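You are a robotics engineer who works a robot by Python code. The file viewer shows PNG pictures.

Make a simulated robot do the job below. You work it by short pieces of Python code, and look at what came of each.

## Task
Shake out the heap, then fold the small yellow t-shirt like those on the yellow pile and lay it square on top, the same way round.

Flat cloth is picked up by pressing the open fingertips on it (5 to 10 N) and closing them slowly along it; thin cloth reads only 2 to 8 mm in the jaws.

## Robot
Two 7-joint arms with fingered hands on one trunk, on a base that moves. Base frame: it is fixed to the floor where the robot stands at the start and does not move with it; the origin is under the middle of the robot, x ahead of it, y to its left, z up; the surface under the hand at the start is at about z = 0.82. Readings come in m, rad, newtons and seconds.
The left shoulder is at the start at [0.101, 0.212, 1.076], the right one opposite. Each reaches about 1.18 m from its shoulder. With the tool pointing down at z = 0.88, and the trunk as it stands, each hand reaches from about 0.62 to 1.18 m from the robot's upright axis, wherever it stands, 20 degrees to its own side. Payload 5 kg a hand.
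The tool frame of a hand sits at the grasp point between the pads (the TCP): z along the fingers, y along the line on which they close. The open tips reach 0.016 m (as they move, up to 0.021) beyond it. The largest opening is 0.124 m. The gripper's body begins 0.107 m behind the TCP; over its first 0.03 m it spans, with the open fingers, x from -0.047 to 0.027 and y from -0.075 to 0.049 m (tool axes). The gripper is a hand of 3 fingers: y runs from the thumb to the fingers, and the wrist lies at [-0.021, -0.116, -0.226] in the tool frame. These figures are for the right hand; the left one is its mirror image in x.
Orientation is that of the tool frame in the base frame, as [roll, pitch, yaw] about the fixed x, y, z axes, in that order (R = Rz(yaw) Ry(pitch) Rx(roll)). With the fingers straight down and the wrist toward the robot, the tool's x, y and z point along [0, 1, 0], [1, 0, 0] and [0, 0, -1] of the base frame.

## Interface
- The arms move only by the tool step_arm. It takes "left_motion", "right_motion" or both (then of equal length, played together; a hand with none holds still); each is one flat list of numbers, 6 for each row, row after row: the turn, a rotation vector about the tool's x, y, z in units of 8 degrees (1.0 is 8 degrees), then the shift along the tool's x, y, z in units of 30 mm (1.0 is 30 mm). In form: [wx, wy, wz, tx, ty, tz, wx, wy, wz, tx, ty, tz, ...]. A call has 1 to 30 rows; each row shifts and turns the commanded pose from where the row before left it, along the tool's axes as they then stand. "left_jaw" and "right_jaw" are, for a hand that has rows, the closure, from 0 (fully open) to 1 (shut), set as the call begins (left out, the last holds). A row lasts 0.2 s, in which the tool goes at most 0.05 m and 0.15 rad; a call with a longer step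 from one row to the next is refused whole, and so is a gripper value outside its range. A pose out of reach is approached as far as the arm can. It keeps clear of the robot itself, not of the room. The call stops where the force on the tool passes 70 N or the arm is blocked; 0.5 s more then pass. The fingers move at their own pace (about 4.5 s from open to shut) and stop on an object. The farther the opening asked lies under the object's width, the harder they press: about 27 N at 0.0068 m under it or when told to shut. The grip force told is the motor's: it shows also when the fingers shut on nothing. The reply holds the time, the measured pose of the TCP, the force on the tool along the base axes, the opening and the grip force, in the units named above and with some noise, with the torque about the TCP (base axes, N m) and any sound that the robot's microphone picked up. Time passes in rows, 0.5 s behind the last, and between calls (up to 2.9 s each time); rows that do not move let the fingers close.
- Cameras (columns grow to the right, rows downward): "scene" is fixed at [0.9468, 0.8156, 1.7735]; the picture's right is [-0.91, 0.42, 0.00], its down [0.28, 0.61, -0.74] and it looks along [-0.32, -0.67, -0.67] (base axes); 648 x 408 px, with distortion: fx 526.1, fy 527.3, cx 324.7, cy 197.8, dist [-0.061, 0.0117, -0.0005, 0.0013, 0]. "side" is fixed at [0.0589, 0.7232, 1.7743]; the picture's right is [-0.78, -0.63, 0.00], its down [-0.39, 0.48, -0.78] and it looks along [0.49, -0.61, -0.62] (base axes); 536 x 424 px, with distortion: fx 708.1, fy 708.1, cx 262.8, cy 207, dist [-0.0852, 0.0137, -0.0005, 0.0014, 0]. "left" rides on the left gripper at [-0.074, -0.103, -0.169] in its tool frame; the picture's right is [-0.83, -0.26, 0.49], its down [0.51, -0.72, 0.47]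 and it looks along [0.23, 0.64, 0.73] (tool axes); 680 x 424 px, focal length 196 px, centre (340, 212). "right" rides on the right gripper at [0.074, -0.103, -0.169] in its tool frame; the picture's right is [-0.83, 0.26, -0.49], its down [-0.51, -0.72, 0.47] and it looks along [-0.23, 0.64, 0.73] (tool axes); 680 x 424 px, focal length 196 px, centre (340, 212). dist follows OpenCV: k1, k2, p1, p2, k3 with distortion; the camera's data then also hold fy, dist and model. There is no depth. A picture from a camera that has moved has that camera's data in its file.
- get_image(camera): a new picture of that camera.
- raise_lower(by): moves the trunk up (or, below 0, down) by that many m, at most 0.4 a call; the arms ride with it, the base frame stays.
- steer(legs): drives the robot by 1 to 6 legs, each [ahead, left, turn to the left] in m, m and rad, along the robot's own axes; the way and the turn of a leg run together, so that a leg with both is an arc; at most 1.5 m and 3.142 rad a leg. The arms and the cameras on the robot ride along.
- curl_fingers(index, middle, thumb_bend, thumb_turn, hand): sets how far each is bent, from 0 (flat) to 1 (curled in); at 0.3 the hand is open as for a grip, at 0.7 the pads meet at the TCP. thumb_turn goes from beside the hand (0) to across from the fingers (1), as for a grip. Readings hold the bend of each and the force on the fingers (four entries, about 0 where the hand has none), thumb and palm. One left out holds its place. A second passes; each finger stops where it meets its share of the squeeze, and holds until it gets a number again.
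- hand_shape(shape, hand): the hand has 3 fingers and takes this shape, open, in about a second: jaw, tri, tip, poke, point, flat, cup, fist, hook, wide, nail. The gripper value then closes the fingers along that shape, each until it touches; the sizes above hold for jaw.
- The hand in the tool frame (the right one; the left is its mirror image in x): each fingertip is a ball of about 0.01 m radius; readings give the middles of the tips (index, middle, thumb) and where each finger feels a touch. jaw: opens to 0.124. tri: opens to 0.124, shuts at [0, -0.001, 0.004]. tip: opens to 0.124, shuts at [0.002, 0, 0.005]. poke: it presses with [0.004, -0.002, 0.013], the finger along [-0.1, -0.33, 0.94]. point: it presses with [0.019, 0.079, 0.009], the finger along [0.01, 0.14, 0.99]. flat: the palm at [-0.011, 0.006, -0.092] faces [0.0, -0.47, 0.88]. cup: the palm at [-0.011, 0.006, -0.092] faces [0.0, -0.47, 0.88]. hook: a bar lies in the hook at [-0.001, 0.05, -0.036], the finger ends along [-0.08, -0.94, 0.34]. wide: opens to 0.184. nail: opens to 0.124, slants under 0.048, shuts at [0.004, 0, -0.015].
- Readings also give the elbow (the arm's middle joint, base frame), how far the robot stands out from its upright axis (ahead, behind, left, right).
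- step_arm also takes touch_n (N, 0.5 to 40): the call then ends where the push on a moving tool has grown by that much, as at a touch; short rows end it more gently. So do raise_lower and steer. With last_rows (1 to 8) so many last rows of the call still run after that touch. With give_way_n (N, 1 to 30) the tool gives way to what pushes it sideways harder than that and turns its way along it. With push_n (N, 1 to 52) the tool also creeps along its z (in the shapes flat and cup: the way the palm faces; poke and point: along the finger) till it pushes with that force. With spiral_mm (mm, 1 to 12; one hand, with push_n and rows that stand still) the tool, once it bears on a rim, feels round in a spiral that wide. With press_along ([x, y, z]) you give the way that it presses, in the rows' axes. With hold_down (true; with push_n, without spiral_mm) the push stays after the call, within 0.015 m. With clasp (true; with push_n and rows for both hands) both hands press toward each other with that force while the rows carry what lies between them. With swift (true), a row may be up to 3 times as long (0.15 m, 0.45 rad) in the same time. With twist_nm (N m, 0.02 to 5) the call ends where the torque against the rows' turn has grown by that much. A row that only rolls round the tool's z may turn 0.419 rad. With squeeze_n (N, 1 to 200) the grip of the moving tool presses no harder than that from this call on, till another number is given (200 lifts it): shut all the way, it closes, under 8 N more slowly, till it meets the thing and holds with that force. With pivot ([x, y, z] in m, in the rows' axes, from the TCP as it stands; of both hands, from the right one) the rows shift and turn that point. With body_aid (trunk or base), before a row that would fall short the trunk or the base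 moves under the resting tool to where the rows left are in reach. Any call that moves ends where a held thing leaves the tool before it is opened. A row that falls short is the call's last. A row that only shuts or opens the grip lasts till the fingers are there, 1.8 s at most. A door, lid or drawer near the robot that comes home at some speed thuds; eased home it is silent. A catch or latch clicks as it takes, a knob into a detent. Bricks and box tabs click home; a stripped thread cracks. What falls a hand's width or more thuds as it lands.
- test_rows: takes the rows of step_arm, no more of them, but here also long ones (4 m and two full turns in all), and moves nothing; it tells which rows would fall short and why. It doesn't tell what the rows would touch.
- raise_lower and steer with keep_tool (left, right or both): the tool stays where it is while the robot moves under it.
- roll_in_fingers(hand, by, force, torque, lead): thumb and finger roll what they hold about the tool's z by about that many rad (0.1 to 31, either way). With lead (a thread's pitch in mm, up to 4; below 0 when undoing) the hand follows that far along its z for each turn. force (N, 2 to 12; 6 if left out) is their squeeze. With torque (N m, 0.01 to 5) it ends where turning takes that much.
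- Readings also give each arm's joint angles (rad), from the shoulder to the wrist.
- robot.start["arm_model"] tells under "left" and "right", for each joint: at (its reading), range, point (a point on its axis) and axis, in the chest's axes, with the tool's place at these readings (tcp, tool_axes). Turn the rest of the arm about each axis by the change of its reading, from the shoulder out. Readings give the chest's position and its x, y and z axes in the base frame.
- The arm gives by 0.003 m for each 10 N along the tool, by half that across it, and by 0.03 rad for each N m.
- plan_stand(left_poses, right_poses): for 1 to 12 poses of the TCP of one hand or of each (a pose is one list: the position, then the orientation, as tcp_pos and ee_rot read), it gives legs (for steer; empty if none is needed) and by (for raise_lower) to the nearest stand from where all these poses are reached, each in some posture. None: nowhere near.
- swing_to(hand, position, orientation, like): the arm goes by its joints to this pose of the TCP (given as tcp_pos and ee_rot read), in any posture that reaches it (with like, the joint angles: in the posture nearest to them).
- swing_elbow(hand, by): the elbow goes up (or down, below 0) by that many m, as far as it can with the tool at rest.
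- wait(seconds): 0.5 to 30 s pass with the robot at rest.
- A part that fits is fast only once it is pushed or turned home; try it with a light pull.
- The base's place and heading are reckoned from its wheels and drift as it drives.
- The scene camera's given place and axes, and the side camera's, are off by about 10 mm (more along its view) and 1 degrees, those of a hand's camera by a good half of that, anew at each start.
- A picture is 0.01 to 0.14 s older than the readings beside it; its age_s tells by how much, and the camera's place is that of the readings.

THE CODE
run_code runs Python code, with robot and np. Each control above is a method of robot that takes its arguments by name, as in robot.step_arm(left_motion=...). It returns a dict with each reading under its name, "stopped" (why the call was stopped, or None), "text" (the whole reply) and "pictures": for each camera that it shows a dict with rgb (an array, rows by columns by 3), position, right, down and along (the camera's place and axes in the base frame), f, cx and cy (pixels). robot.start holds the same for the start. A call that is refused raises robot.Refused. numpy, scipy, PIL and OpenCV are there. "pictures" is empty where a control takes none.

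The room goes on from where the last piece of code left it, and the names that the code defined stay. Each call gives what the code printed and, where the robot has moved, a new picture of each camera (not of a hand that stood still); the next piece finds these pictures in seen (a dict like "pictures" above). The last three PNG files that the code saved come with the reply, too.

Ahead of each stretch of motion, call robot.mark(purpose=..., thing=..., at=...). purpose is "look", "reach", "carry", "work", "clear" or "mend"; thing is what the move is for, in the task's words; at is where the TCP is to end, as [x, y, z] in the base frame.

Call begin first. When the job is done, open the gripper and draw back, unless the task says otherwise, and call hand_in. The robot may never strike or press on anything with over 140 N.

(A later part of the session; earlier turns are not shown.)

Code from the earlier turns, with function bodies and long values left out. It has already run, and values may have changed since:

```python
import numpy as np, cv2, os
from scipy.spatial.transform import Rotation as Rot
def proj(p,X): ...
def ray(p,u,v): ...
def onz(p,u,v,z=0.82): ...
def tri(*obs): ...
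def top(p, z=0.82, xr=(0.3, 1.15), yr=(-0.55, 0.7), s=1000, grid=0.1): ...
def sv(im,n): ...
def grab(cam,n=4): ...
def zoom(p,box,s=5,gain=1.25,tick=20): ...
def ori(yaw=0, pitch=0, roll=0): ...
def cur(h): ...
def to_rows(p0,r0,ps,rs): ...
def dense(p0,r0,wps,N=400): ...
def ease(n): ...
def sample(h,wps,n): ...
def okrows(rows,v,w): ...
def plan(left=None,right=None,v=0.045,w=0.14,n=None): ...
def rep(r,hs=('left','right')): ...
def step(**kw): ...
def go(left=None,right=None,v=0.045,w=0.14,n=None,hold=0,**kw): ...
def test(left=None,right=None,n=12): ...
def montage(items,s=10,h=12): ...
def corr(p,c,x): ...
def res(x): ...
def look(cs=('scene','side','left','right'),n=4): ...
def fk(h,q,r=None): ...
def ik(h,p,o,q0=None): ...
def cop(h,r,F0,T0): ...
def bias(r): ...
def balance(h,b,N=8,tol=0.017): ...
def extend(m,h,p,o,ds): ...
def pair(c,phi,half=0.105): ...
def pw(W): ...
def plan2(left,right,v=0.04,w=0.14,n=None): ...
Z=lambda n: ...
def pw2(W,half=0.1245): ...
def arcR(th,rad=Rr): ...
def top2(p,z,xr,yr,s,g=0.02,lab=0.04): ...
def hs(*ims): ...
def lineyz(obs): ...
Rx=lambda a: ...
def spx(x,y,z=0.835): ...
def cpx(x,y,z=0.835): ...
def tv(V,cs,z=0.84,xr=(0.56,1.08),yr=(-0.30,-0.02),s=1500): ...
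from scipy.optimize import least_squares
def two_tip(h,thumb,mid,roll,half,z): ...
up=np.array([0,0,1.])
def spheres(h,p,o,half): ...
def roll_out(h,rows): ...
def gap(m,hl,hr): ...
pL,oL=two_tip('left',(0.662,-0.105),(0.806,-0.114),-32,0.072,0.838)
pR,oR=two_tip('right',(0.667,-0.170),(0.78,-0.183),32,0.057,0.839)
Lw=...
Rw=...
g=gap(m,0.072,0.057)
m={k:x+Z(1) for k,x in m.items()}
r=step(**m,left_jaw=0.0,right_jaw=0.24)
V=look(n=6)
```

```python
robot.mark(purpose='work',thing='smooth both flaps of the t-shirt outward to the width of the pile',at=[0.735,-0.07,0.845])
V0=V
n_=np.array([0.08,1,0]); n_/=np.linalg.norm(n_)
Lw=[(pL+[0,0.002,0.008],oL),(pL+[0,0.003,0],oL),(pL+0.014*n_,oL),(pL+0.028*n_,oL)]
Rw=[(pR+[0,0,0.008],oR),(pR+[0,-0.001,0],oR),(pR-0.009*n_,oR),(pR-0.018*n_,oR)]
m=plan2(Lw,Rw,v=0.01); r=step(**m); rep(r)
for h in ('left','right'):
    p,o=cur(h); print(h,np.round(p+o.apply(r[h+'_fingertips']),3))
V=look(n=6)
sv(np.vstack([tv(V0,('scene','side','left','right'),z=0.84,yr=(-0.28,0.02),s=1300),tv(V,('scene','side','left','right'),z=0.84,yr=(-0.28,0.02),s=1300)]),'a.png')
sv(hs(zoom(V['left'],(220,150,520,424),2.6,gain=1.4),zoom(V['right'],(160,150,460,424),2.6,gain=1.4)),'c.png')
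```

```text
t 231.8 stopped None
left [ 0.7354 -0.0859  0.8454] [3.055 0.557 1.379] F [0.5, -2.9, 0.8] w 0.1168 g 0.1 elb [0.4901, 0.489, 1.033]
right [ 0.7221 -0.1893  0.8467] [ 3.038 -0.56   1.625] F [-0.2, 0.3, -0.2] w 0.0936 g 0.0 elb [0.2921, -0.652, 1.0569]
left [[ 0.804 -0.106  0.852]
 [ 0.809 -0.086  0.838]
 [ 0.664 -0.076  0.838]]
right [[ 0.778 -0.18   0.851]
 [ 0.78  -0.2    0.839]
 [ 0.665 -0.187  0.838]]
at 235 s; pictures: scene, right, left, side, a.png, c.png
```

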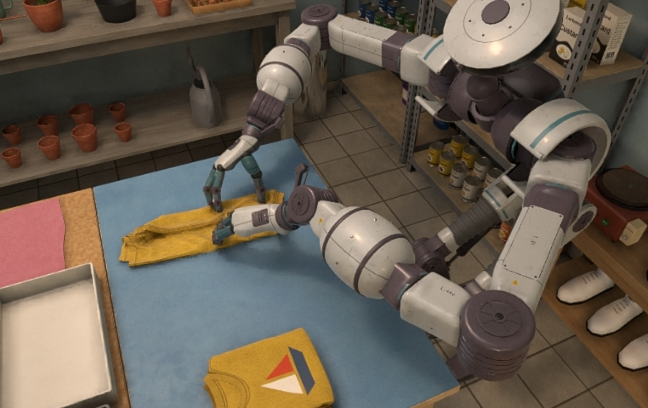

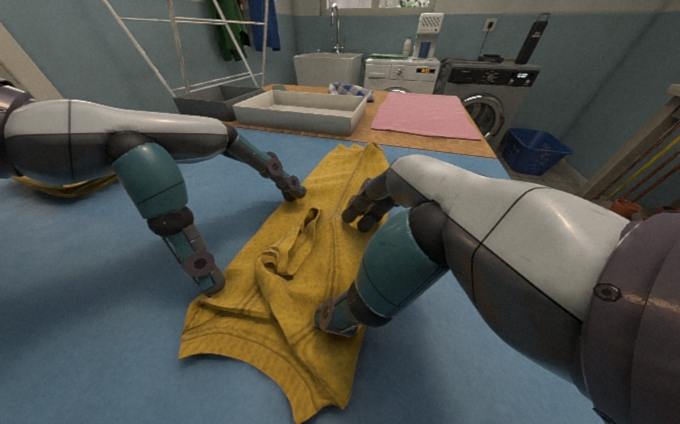

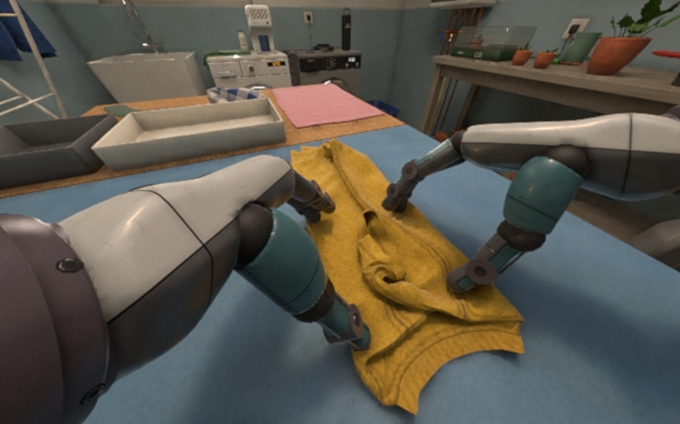

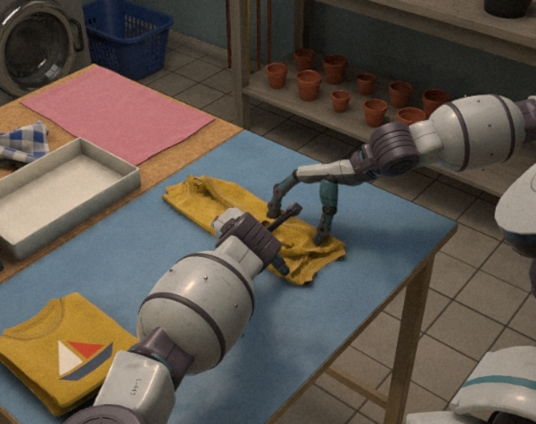

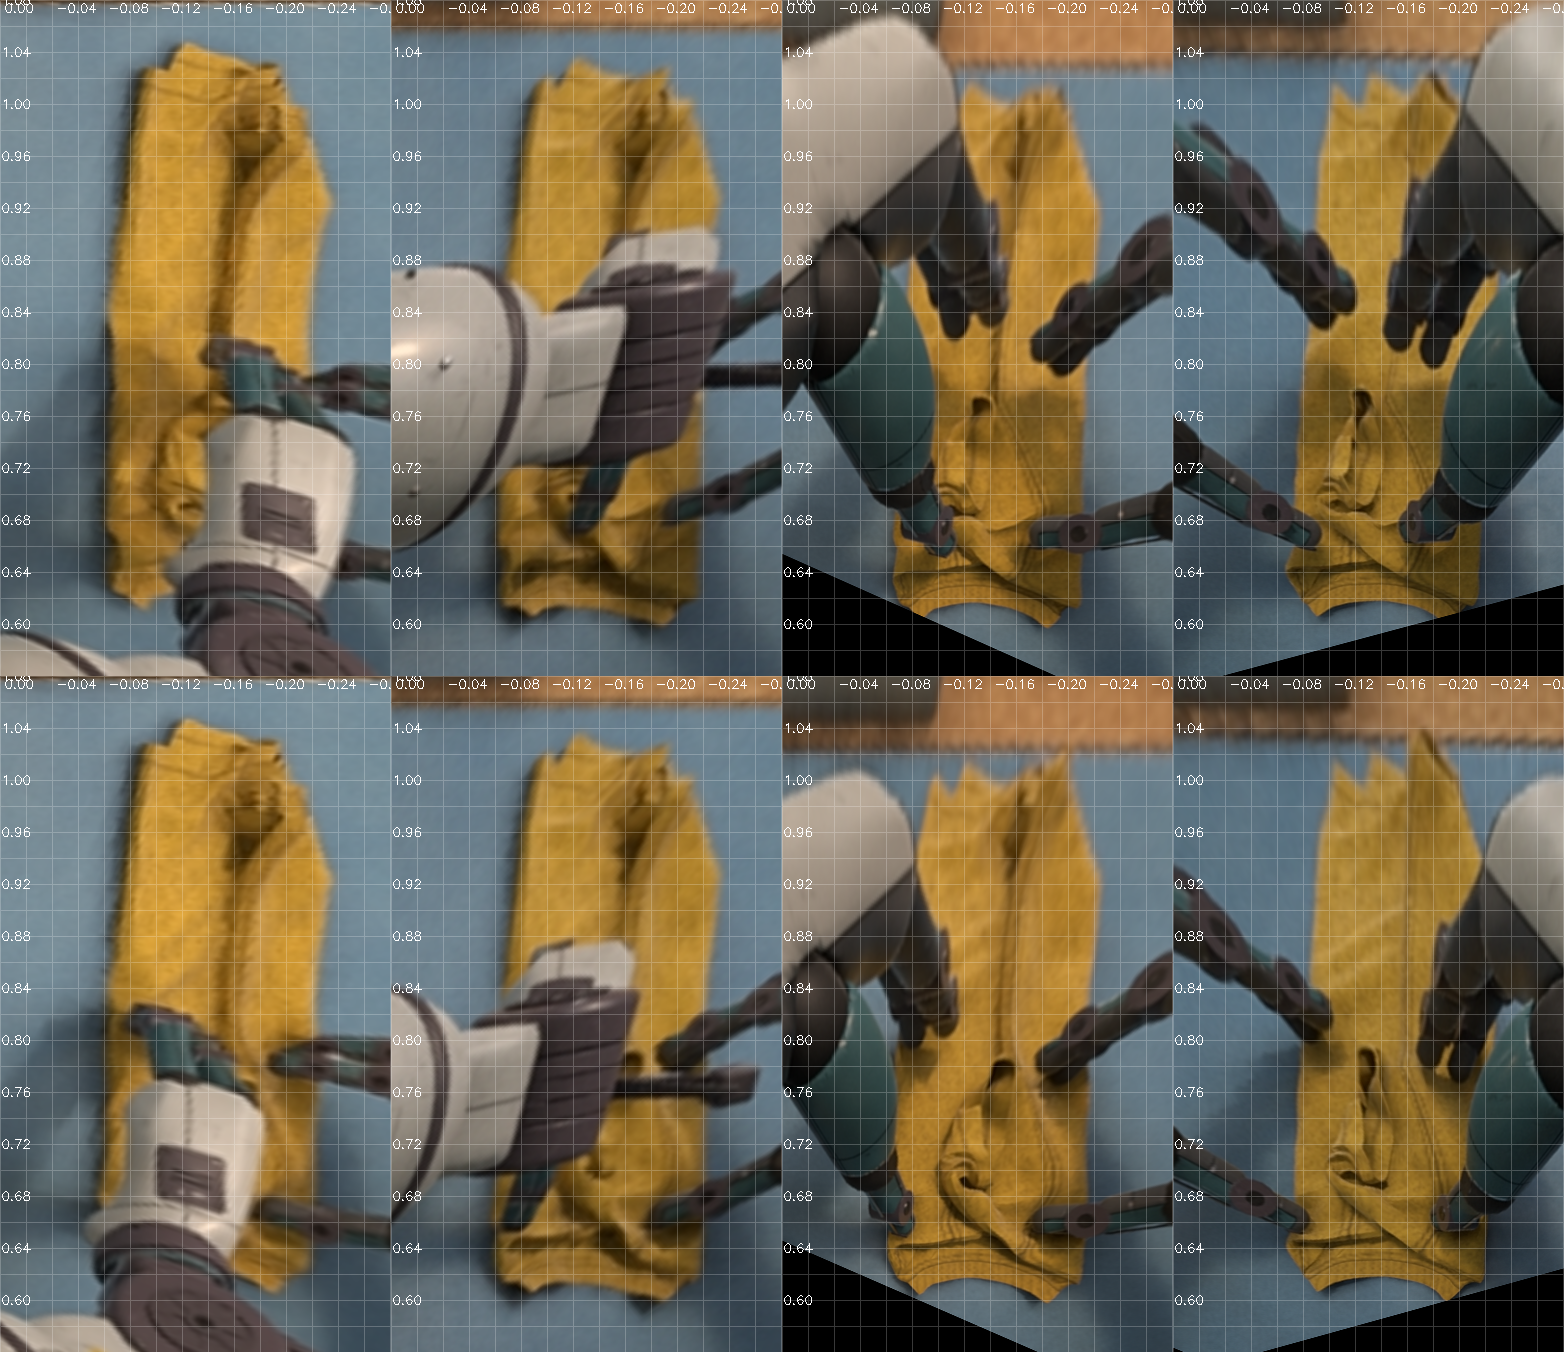

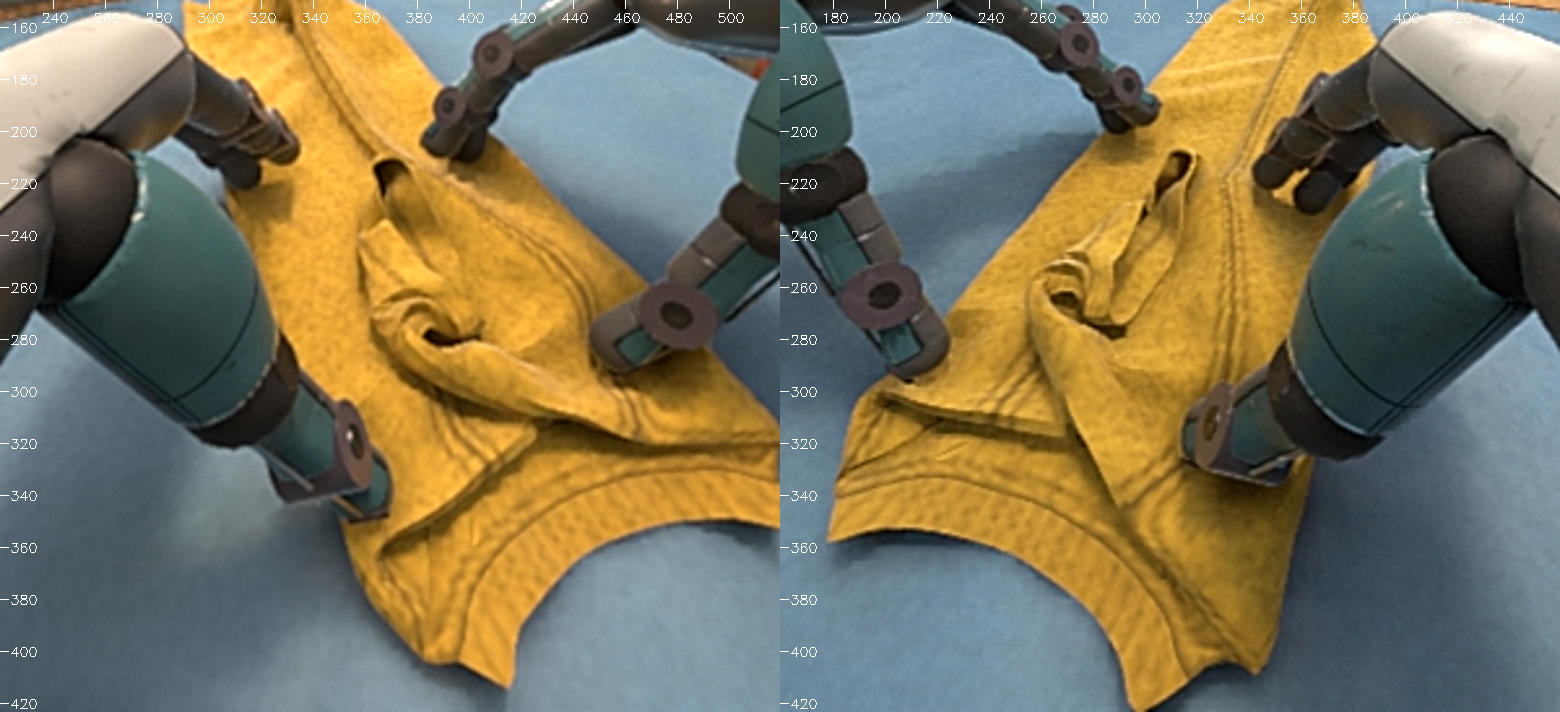

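```python
pL1=pL+[0.001,0.004,0]; pR1=pR+[0,-0.001,0]
Lw=[(pL+0.028*n_+[0,0,0.018],oL),(pL1+[0,0.003,0.02],oL),(pL1+[0,0.003,-0.001],oL)]
Rw=[(pR-0.018*n_+[0,0,0.02],oR),(pR1+[0,-0.003,0.022],oR),(pR1+[0,-0.003,-0.001],oR)]
m=plan2(Lw,Rw,v=0.02); m={k:x+Z(1) for k,x in m.items()}; r=step(**m); rep(r); b=bias(r)
r=step(left_motion=Z(7),right_motion=Z(7),push_n=5); rep(r)
for h in ('left','right'):
    p,o=cur(h); print(h,cop(h,r,*b[h]),r[h+'_finger forces']); print(np.round(p+o.apply(r[h+'_fingertips']),3))
```

```text
t 238.1 stopped None
left [ 0.7338 -0.1079  0.845 ] [3.069 0.563 1.386] F [0.4, -2.7, 0.7] w 0.1168 g 0.0 elb [0.502, 0.4722, 1.033]
right [ 0.7232 -0.1761  0.845 ] [ 3.041 -0.56   1.624] F [-0.2, 0.3, 1.4] w 0.0935 g 0.1 elb [0.3031, -0.6473, 1.0569]
t 240.1 stopped None
left [ 0.7336 -0.1123  0.8392] [3.069 0.563 1.387] F [-0.8, -1.6, 5.4] w 0.1137 g 0.0 elb [0.504, 0.468, 1.028]
right [ 0.7228 -0.1749  0.8443] [ 3.045 -0.56   1.622] F [0.8, -1.3, 4.6] w 0.0942 g 0.1 elb [0.3041, -0.6459, 1.057]
left (array([-1.2,  1.1,  4.7]), array([ 0.005, -0.014, -0.004])) [0.0, 0.0, 0.0, 0.1, 0.0, 0.1]
[[ 0.803 -0.132  0.845]
 [ 0.806 -0.113  0.832]
 [ 0.664 -0.105  0.834]]
right (array([ 1. , -1.6,  3.2]), array([ 0.008, -0.065, -0.001])) [0.0, 0.0, 0.0, 0.1, 0.0, 0.0]
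[[ 0.779 -0.165  0.849]
 [ 0.781 -0.186  0.837]
 [ 0.665 -0.172  0.836]]
at 240 s; pictures: scene, right, left, side
```

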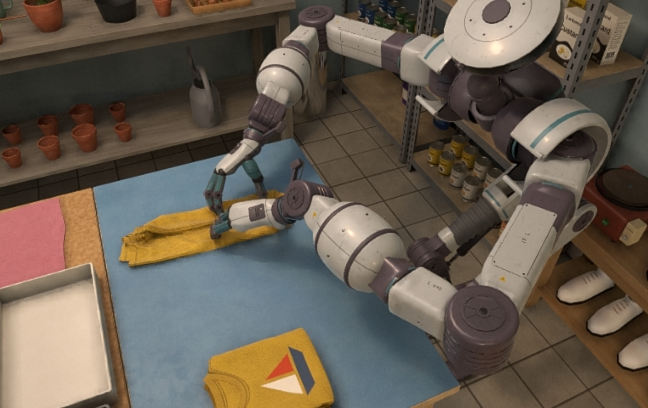

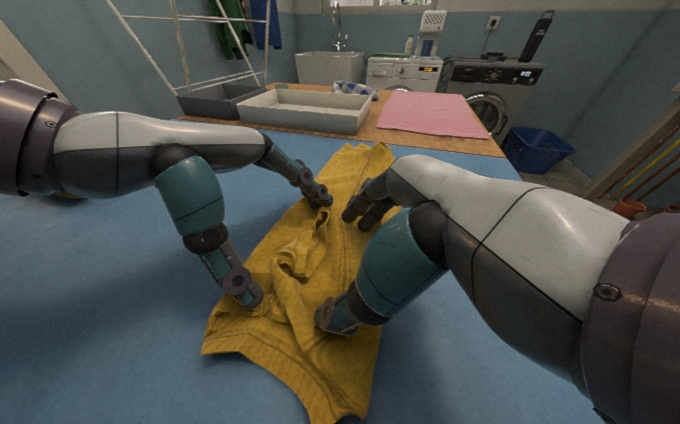

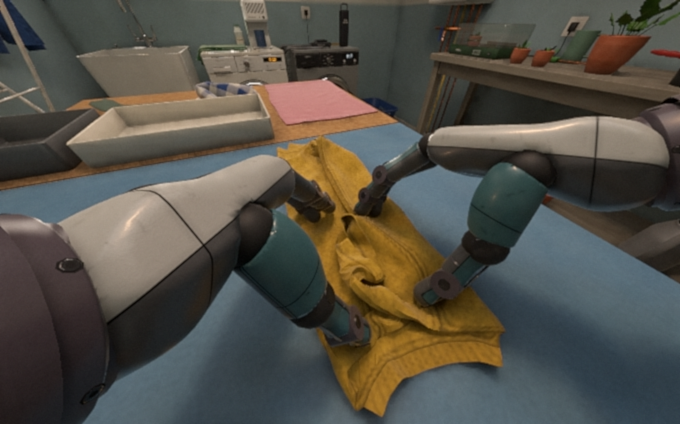

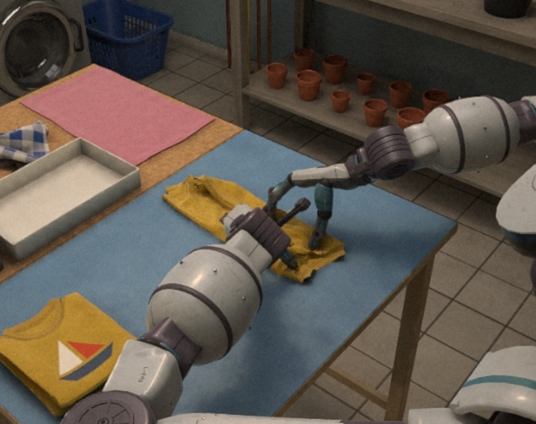

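```python
r=step(right_motion=[0.16,0,0,0,0,0.04]*2+Z(3),push_n=5); print(cop('right',r,*b['right'])); rep(r)
V0=look(n=4)
def drag_rows(h,d,n):
    v=cur(h)[1].inv().apply(d)/0.03; u=np.diff(np.concatenate([[0],ease(n)])) if len(ease(n))==n else np.diff(ease(n))
    return [float(x) for k in u for x in (0,0,0,*(v*k))]
print(ease(6))
r=step(left_motion=drag_rows('left',0.026*n_,7),right_motion=drag_rows('right',-0.018*n_,7),push_n=4); rep(r)
for h in ('left','right'):
    p,o=cur(h); print(h,cop(h,r,*b[h])); print(np.round(p+o.apply(r[h+'_fingertips']),3))
V=look(n=6)
sv(np.vstack([tv(V0,('scene','side','left','right'),z=0.84,yr=(-0.28,0.02),s=1300),tv(V,('scene','side','left','right'),z=0.84,yr=(-0.28,0.02),s=1300)]),'a.png')
sv(hs(zoom(V['left'],(220,130,540,424),2.5,gain=1.4),zoom(V['right'],(140,130,460,424),2.5,gain=1.4)),'c.png')
```

```text
(array([-0.2, -1.2,  4.2]), array([-0.009,  0.059, -0.002]))
t 243.3 stopped None
left [ 0.7334 -0.1127  0.8396] [3.072 0.563 1.39 ] F [-0.5, -2.6, 5.7] w 0.1125 g 0.1 elb [0.504, 0.4671, 1.0281]
right [ 0.7237 -0.1746  0.8435] [ 3.08  -0.556  1.623] F [-0.4, -0.9, 5.6] w 0.0949 g 0.0 elb [0.3089, -0.644, 1.0589]
[0.11682698 0.29166667 0.5        0.70833333 0.88317302 1.        ]
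t 247.1 stopped None
left [ 0.734  -0.0925  0.8381] [3.069 0.57  1.386] F [0.2, -9.0, 12.9] w 0.1117 g 0.0 elb [0.492, 0.4849, 1.026]
right [ 0.7215 -0.1872  0.8426] [ 3.071 -0.561  1.636] F [0.2, 5.0, 10.1] w 0.095 g 0.1 elb [0.2981, -0.649, 1.0589]
left (array([-0.2, -6.3, 12.2]), array([-0.006, -0.018,  0.003]))
[[ 0.803 -0.112  0.844]
 [ 0.807 -0.092  0.831]
 [ 0.667 -0.088  0.834]]
right (array([0.4, 4.7, 8.7]), array([-0.005,  0.052,  0.001]))
[[ 0.777 -0.176  0.846]
 [ 0.778 -0.196  0.834]
 [ 0.664 -0.185  0.836]]
at 250 s; pictures: scene, right, left, side, a.png, c.png
```

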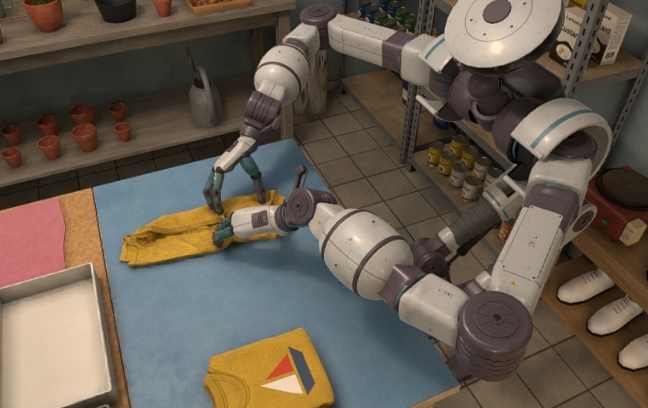

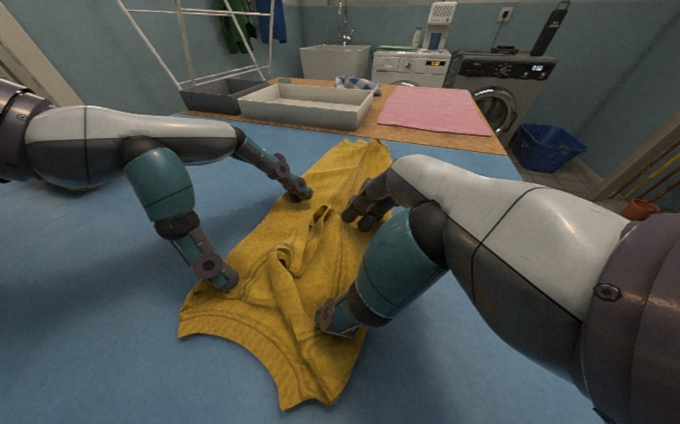

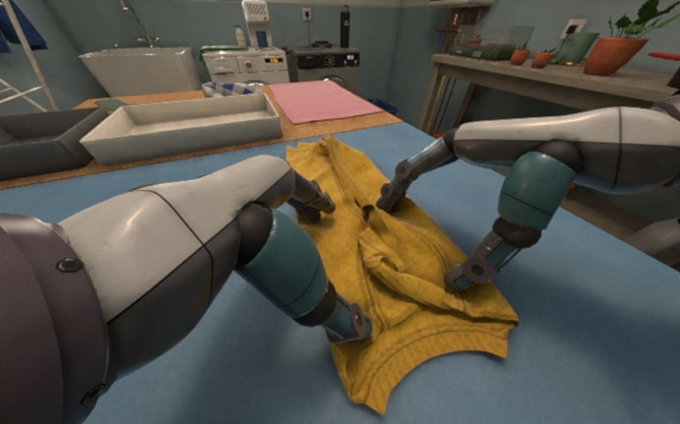

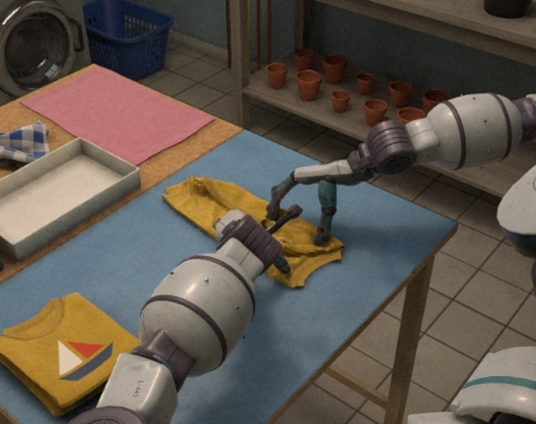

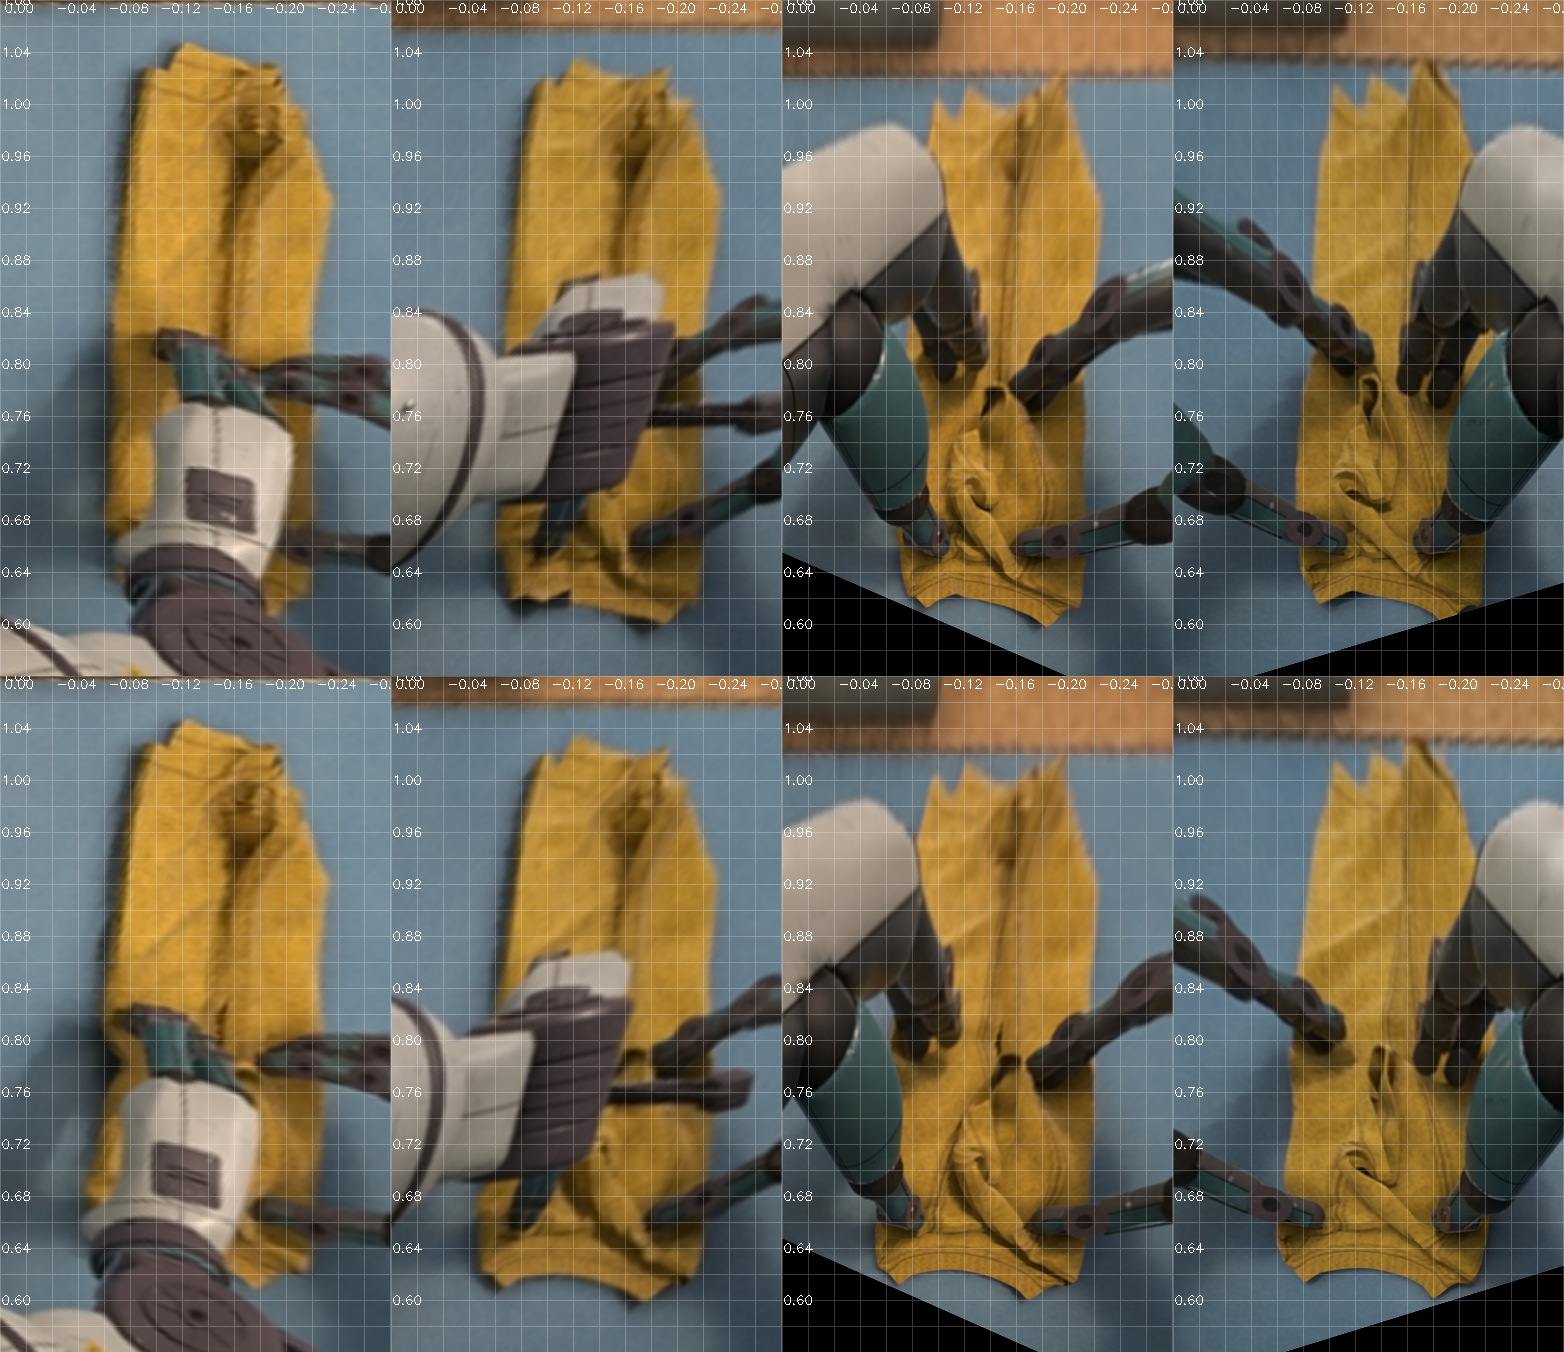

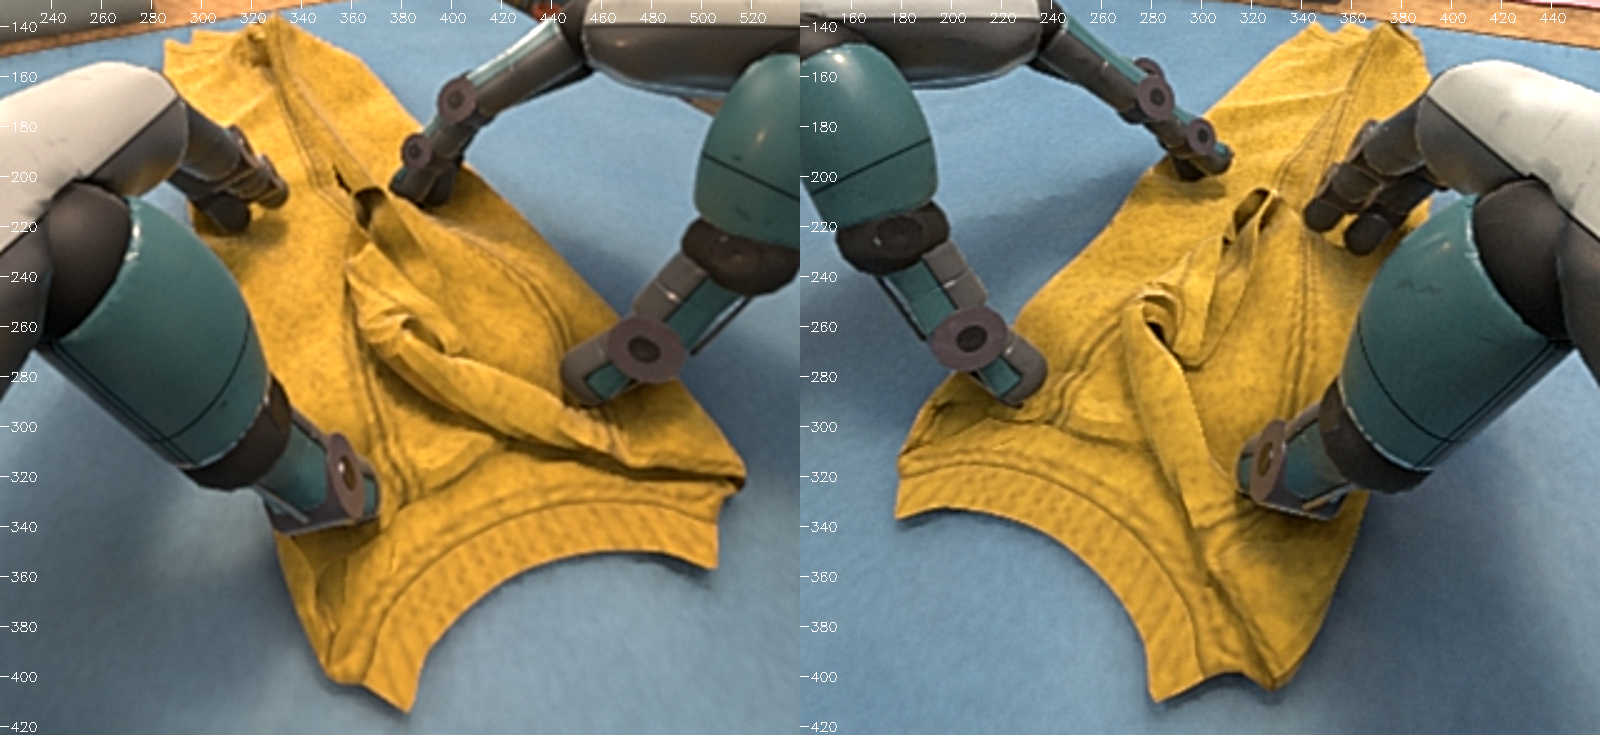

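```python
V0=V
rr=drag_rows('right',-0.017*n_,7); rr[0]=-0.06; rr[6]=-0.05
r=step(left_motion=drag_rows('left',0.022*n_,7),right_motion=rr,push_n=3.5); rep(r)
for h in ('left','right'):
    p,o=cur(h); print(h,cop(h,r,*b[h])); print(np.round(p+o.apply(r[h+'_fingertips']),3))
V=look(n=6)
sv(tv(V,('scene','side','left','right'),z=0.84,yr=(-0.28,0.02),s=1400),'a.png')
sv(hs(zoom(V['left'],(220,130,560,424),2.4,gain=1.4),zoom(V['right'],(120,130,460,424),2.4,gain=1.4)),'c.png')
```

```text
t 253.8 stopped None
left [ 0.7363 -0.0708  0.8373] [3.067 0.571 1.387] F [-0.1, -9.0, 14.1] w 0.1113 g 0.1 elb [0.4801, 0.501, 1.0249]
right [ 0.7203 -0.2033  0.8421] [ 3.057 -0.564  1.633] F [1.0, 5.1, 9.2] w 0.0739 g 0.3 elb [0.2841, -0.6549, 1.058]
left (array([-0.5, -6.3, 13.4]), array([-0.005, -0.01 ,  0.003]))
[[ 0.805 -0.091  0.843]
 [ 0.809 -0.07   0.829]
 [ 0.67  -0.068  0.834]]
right (array([1.2, 4.8, 7.8]), array([0.003, 0.04 , 0.005]))
[[ 0.764 -0.193  0.845]
 [ 0.768 -0.212  0.834]
 [ 0.672 -0.199  0.836]]
at 257 s; pictures: scene, right, left, side, a.png, c.png
```

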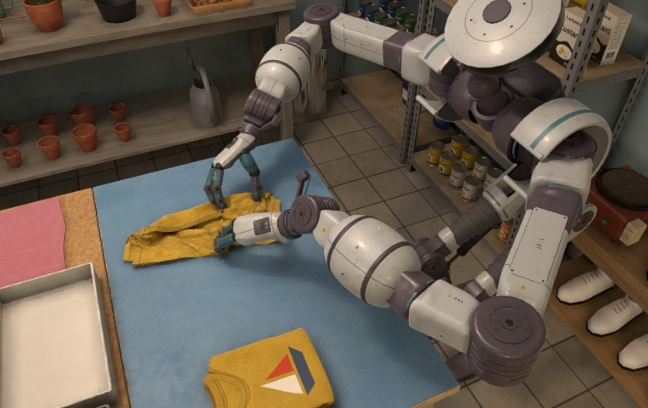

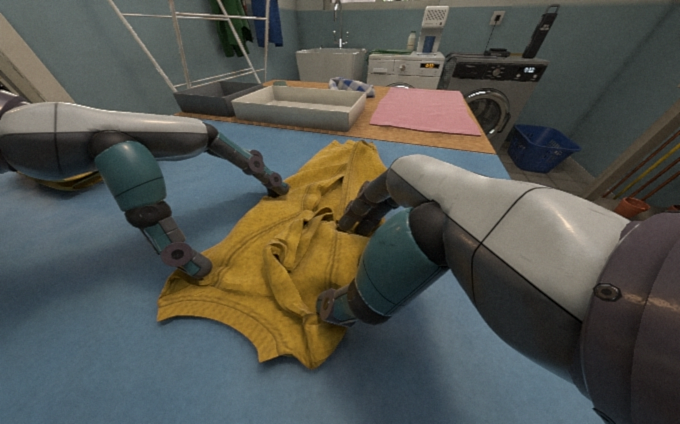

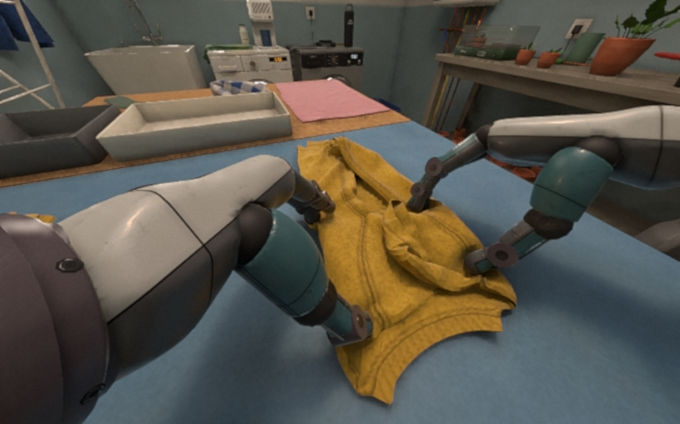

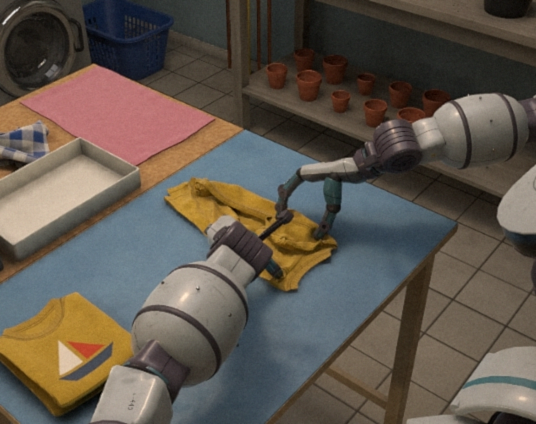

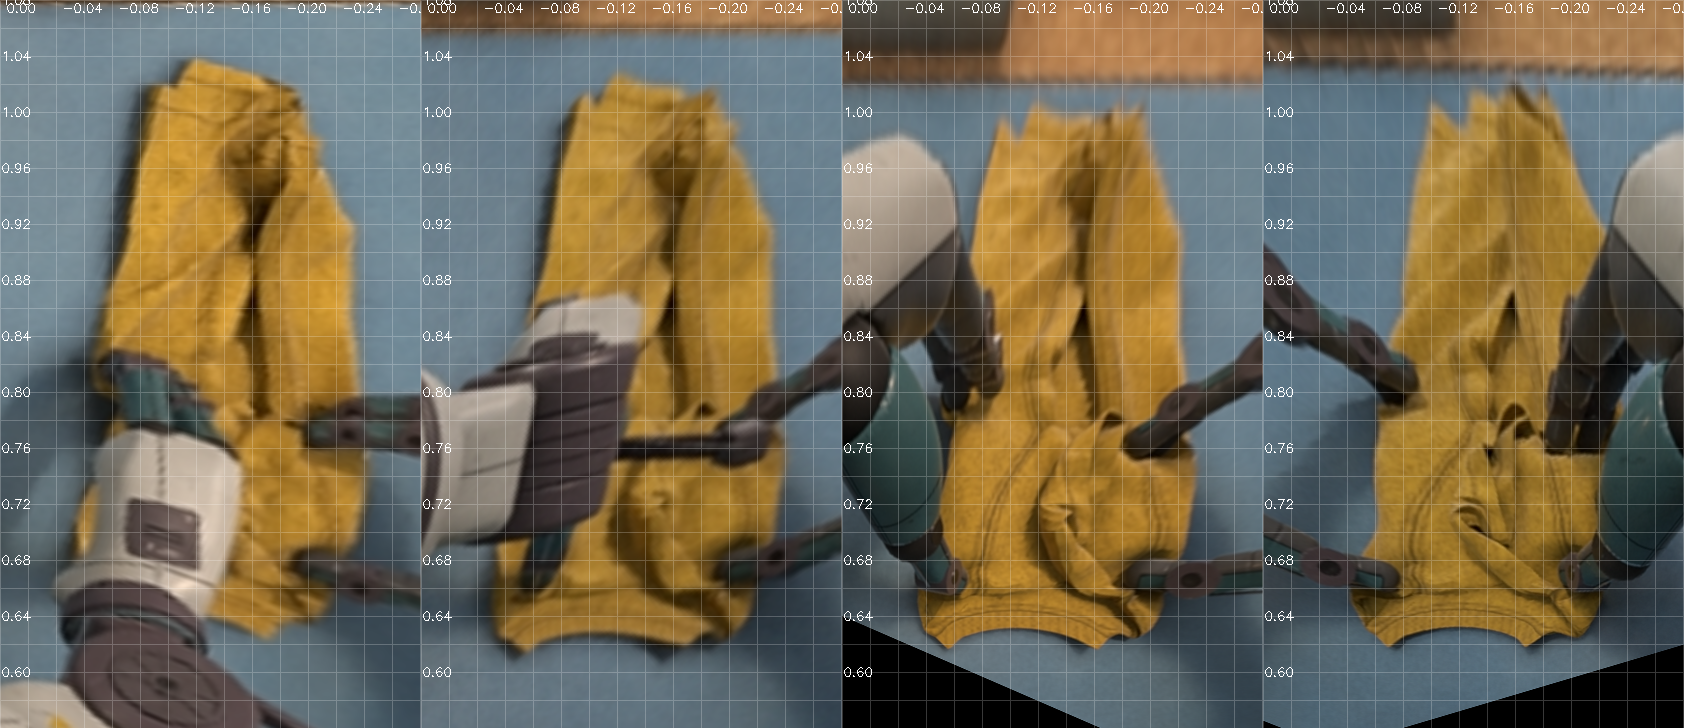

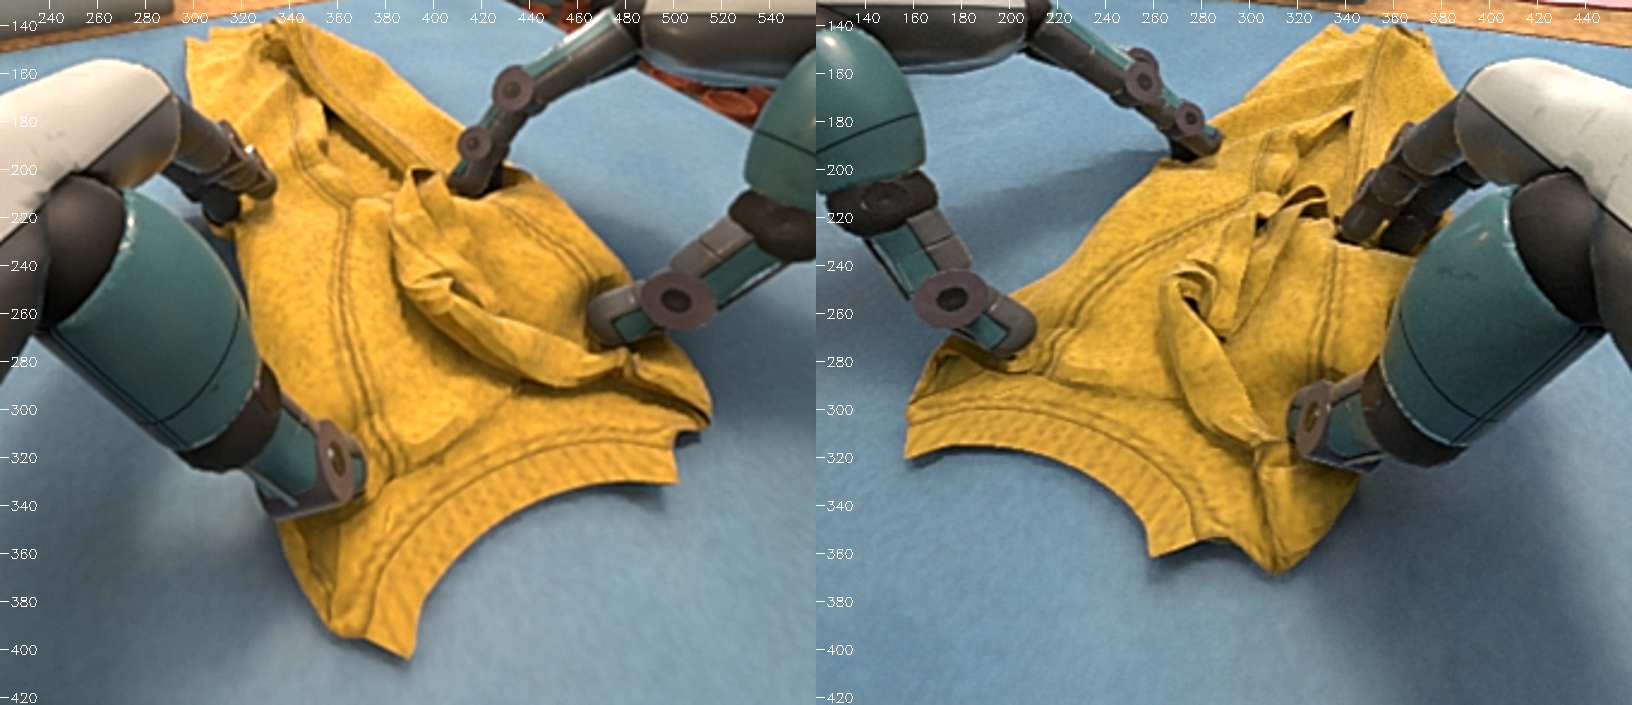

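```python
robot.mark(purpose='reach',thing='hem half of the t-shirt, to smooth its flaps outward',at=[0.93,-0.115,0.845])
pl,ol=cur('left'); pr,or_=cur('right')
Lw=[(pl+[0,0.001,0.012],ol),(pl+[0.005,0.003,0.05],ol),([0.84,-0.085,0.91],ori(-10,5,-32)),([0.925,-0.10,0.895],ori(-10,5,-32))]
Rw=[(pr+[0,-0.001,0.012],or_),(pr+[0.005,-0.003,0.05],or_),([0.83,-0.2,0.912],ori(5,5,32)),([0.915,-0.195,0.897],ori(10,6,32))]
m=plan2(Lw,Rw,v=0.035); t=robot.test_rows(**m)['text']; print(t[:200]); print(min(gap(m,0.07,0.057)))
if t.startswith('every'):
    r=step(**m,left_jaw=0.27,right_jaw=0.3); rep(r)
V=look(n=6)
sv(tv(V,('scene','side','left','right'),z=0.84,yr=(-0.28,0.02),s=1400),'a.png')
sv(hs(zoom(V['left'],(220,130,560,424),2.4,gain=1.4),zoom(V['right'],(120,130,460,424),2.4,gain=1.4)),'c.png')
```

```text
every row is in reach
left fingertips at the last pose, as now bent (base frame): [[0.995, -0.119, 0.894], [0.999, -0.099, 0.881], [0.86, -0.097, 0.883]]
right fingertips at the last pose, as now bent
(np.float64(0.043), 0, 0)
t 260.5 stopped None
left [ 0.9255 -0.0997  0.8876] [3.05  0.548 1.387] F [0.4, -2.7, 0.3] w 0.0899 g 0.0 elb [0.541, 0.4011, 1.059]
right [ 0.9165 -0.1977  0.8874] [ 3.057 -0.554  1.729] F [-0.1, 0.1, 0.0] w 0.0882 g 0.1 elb [0.4202, -0.5688, 1.059]
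at 261 s; pictures: scene, right, left, side, a.png, c.png
```

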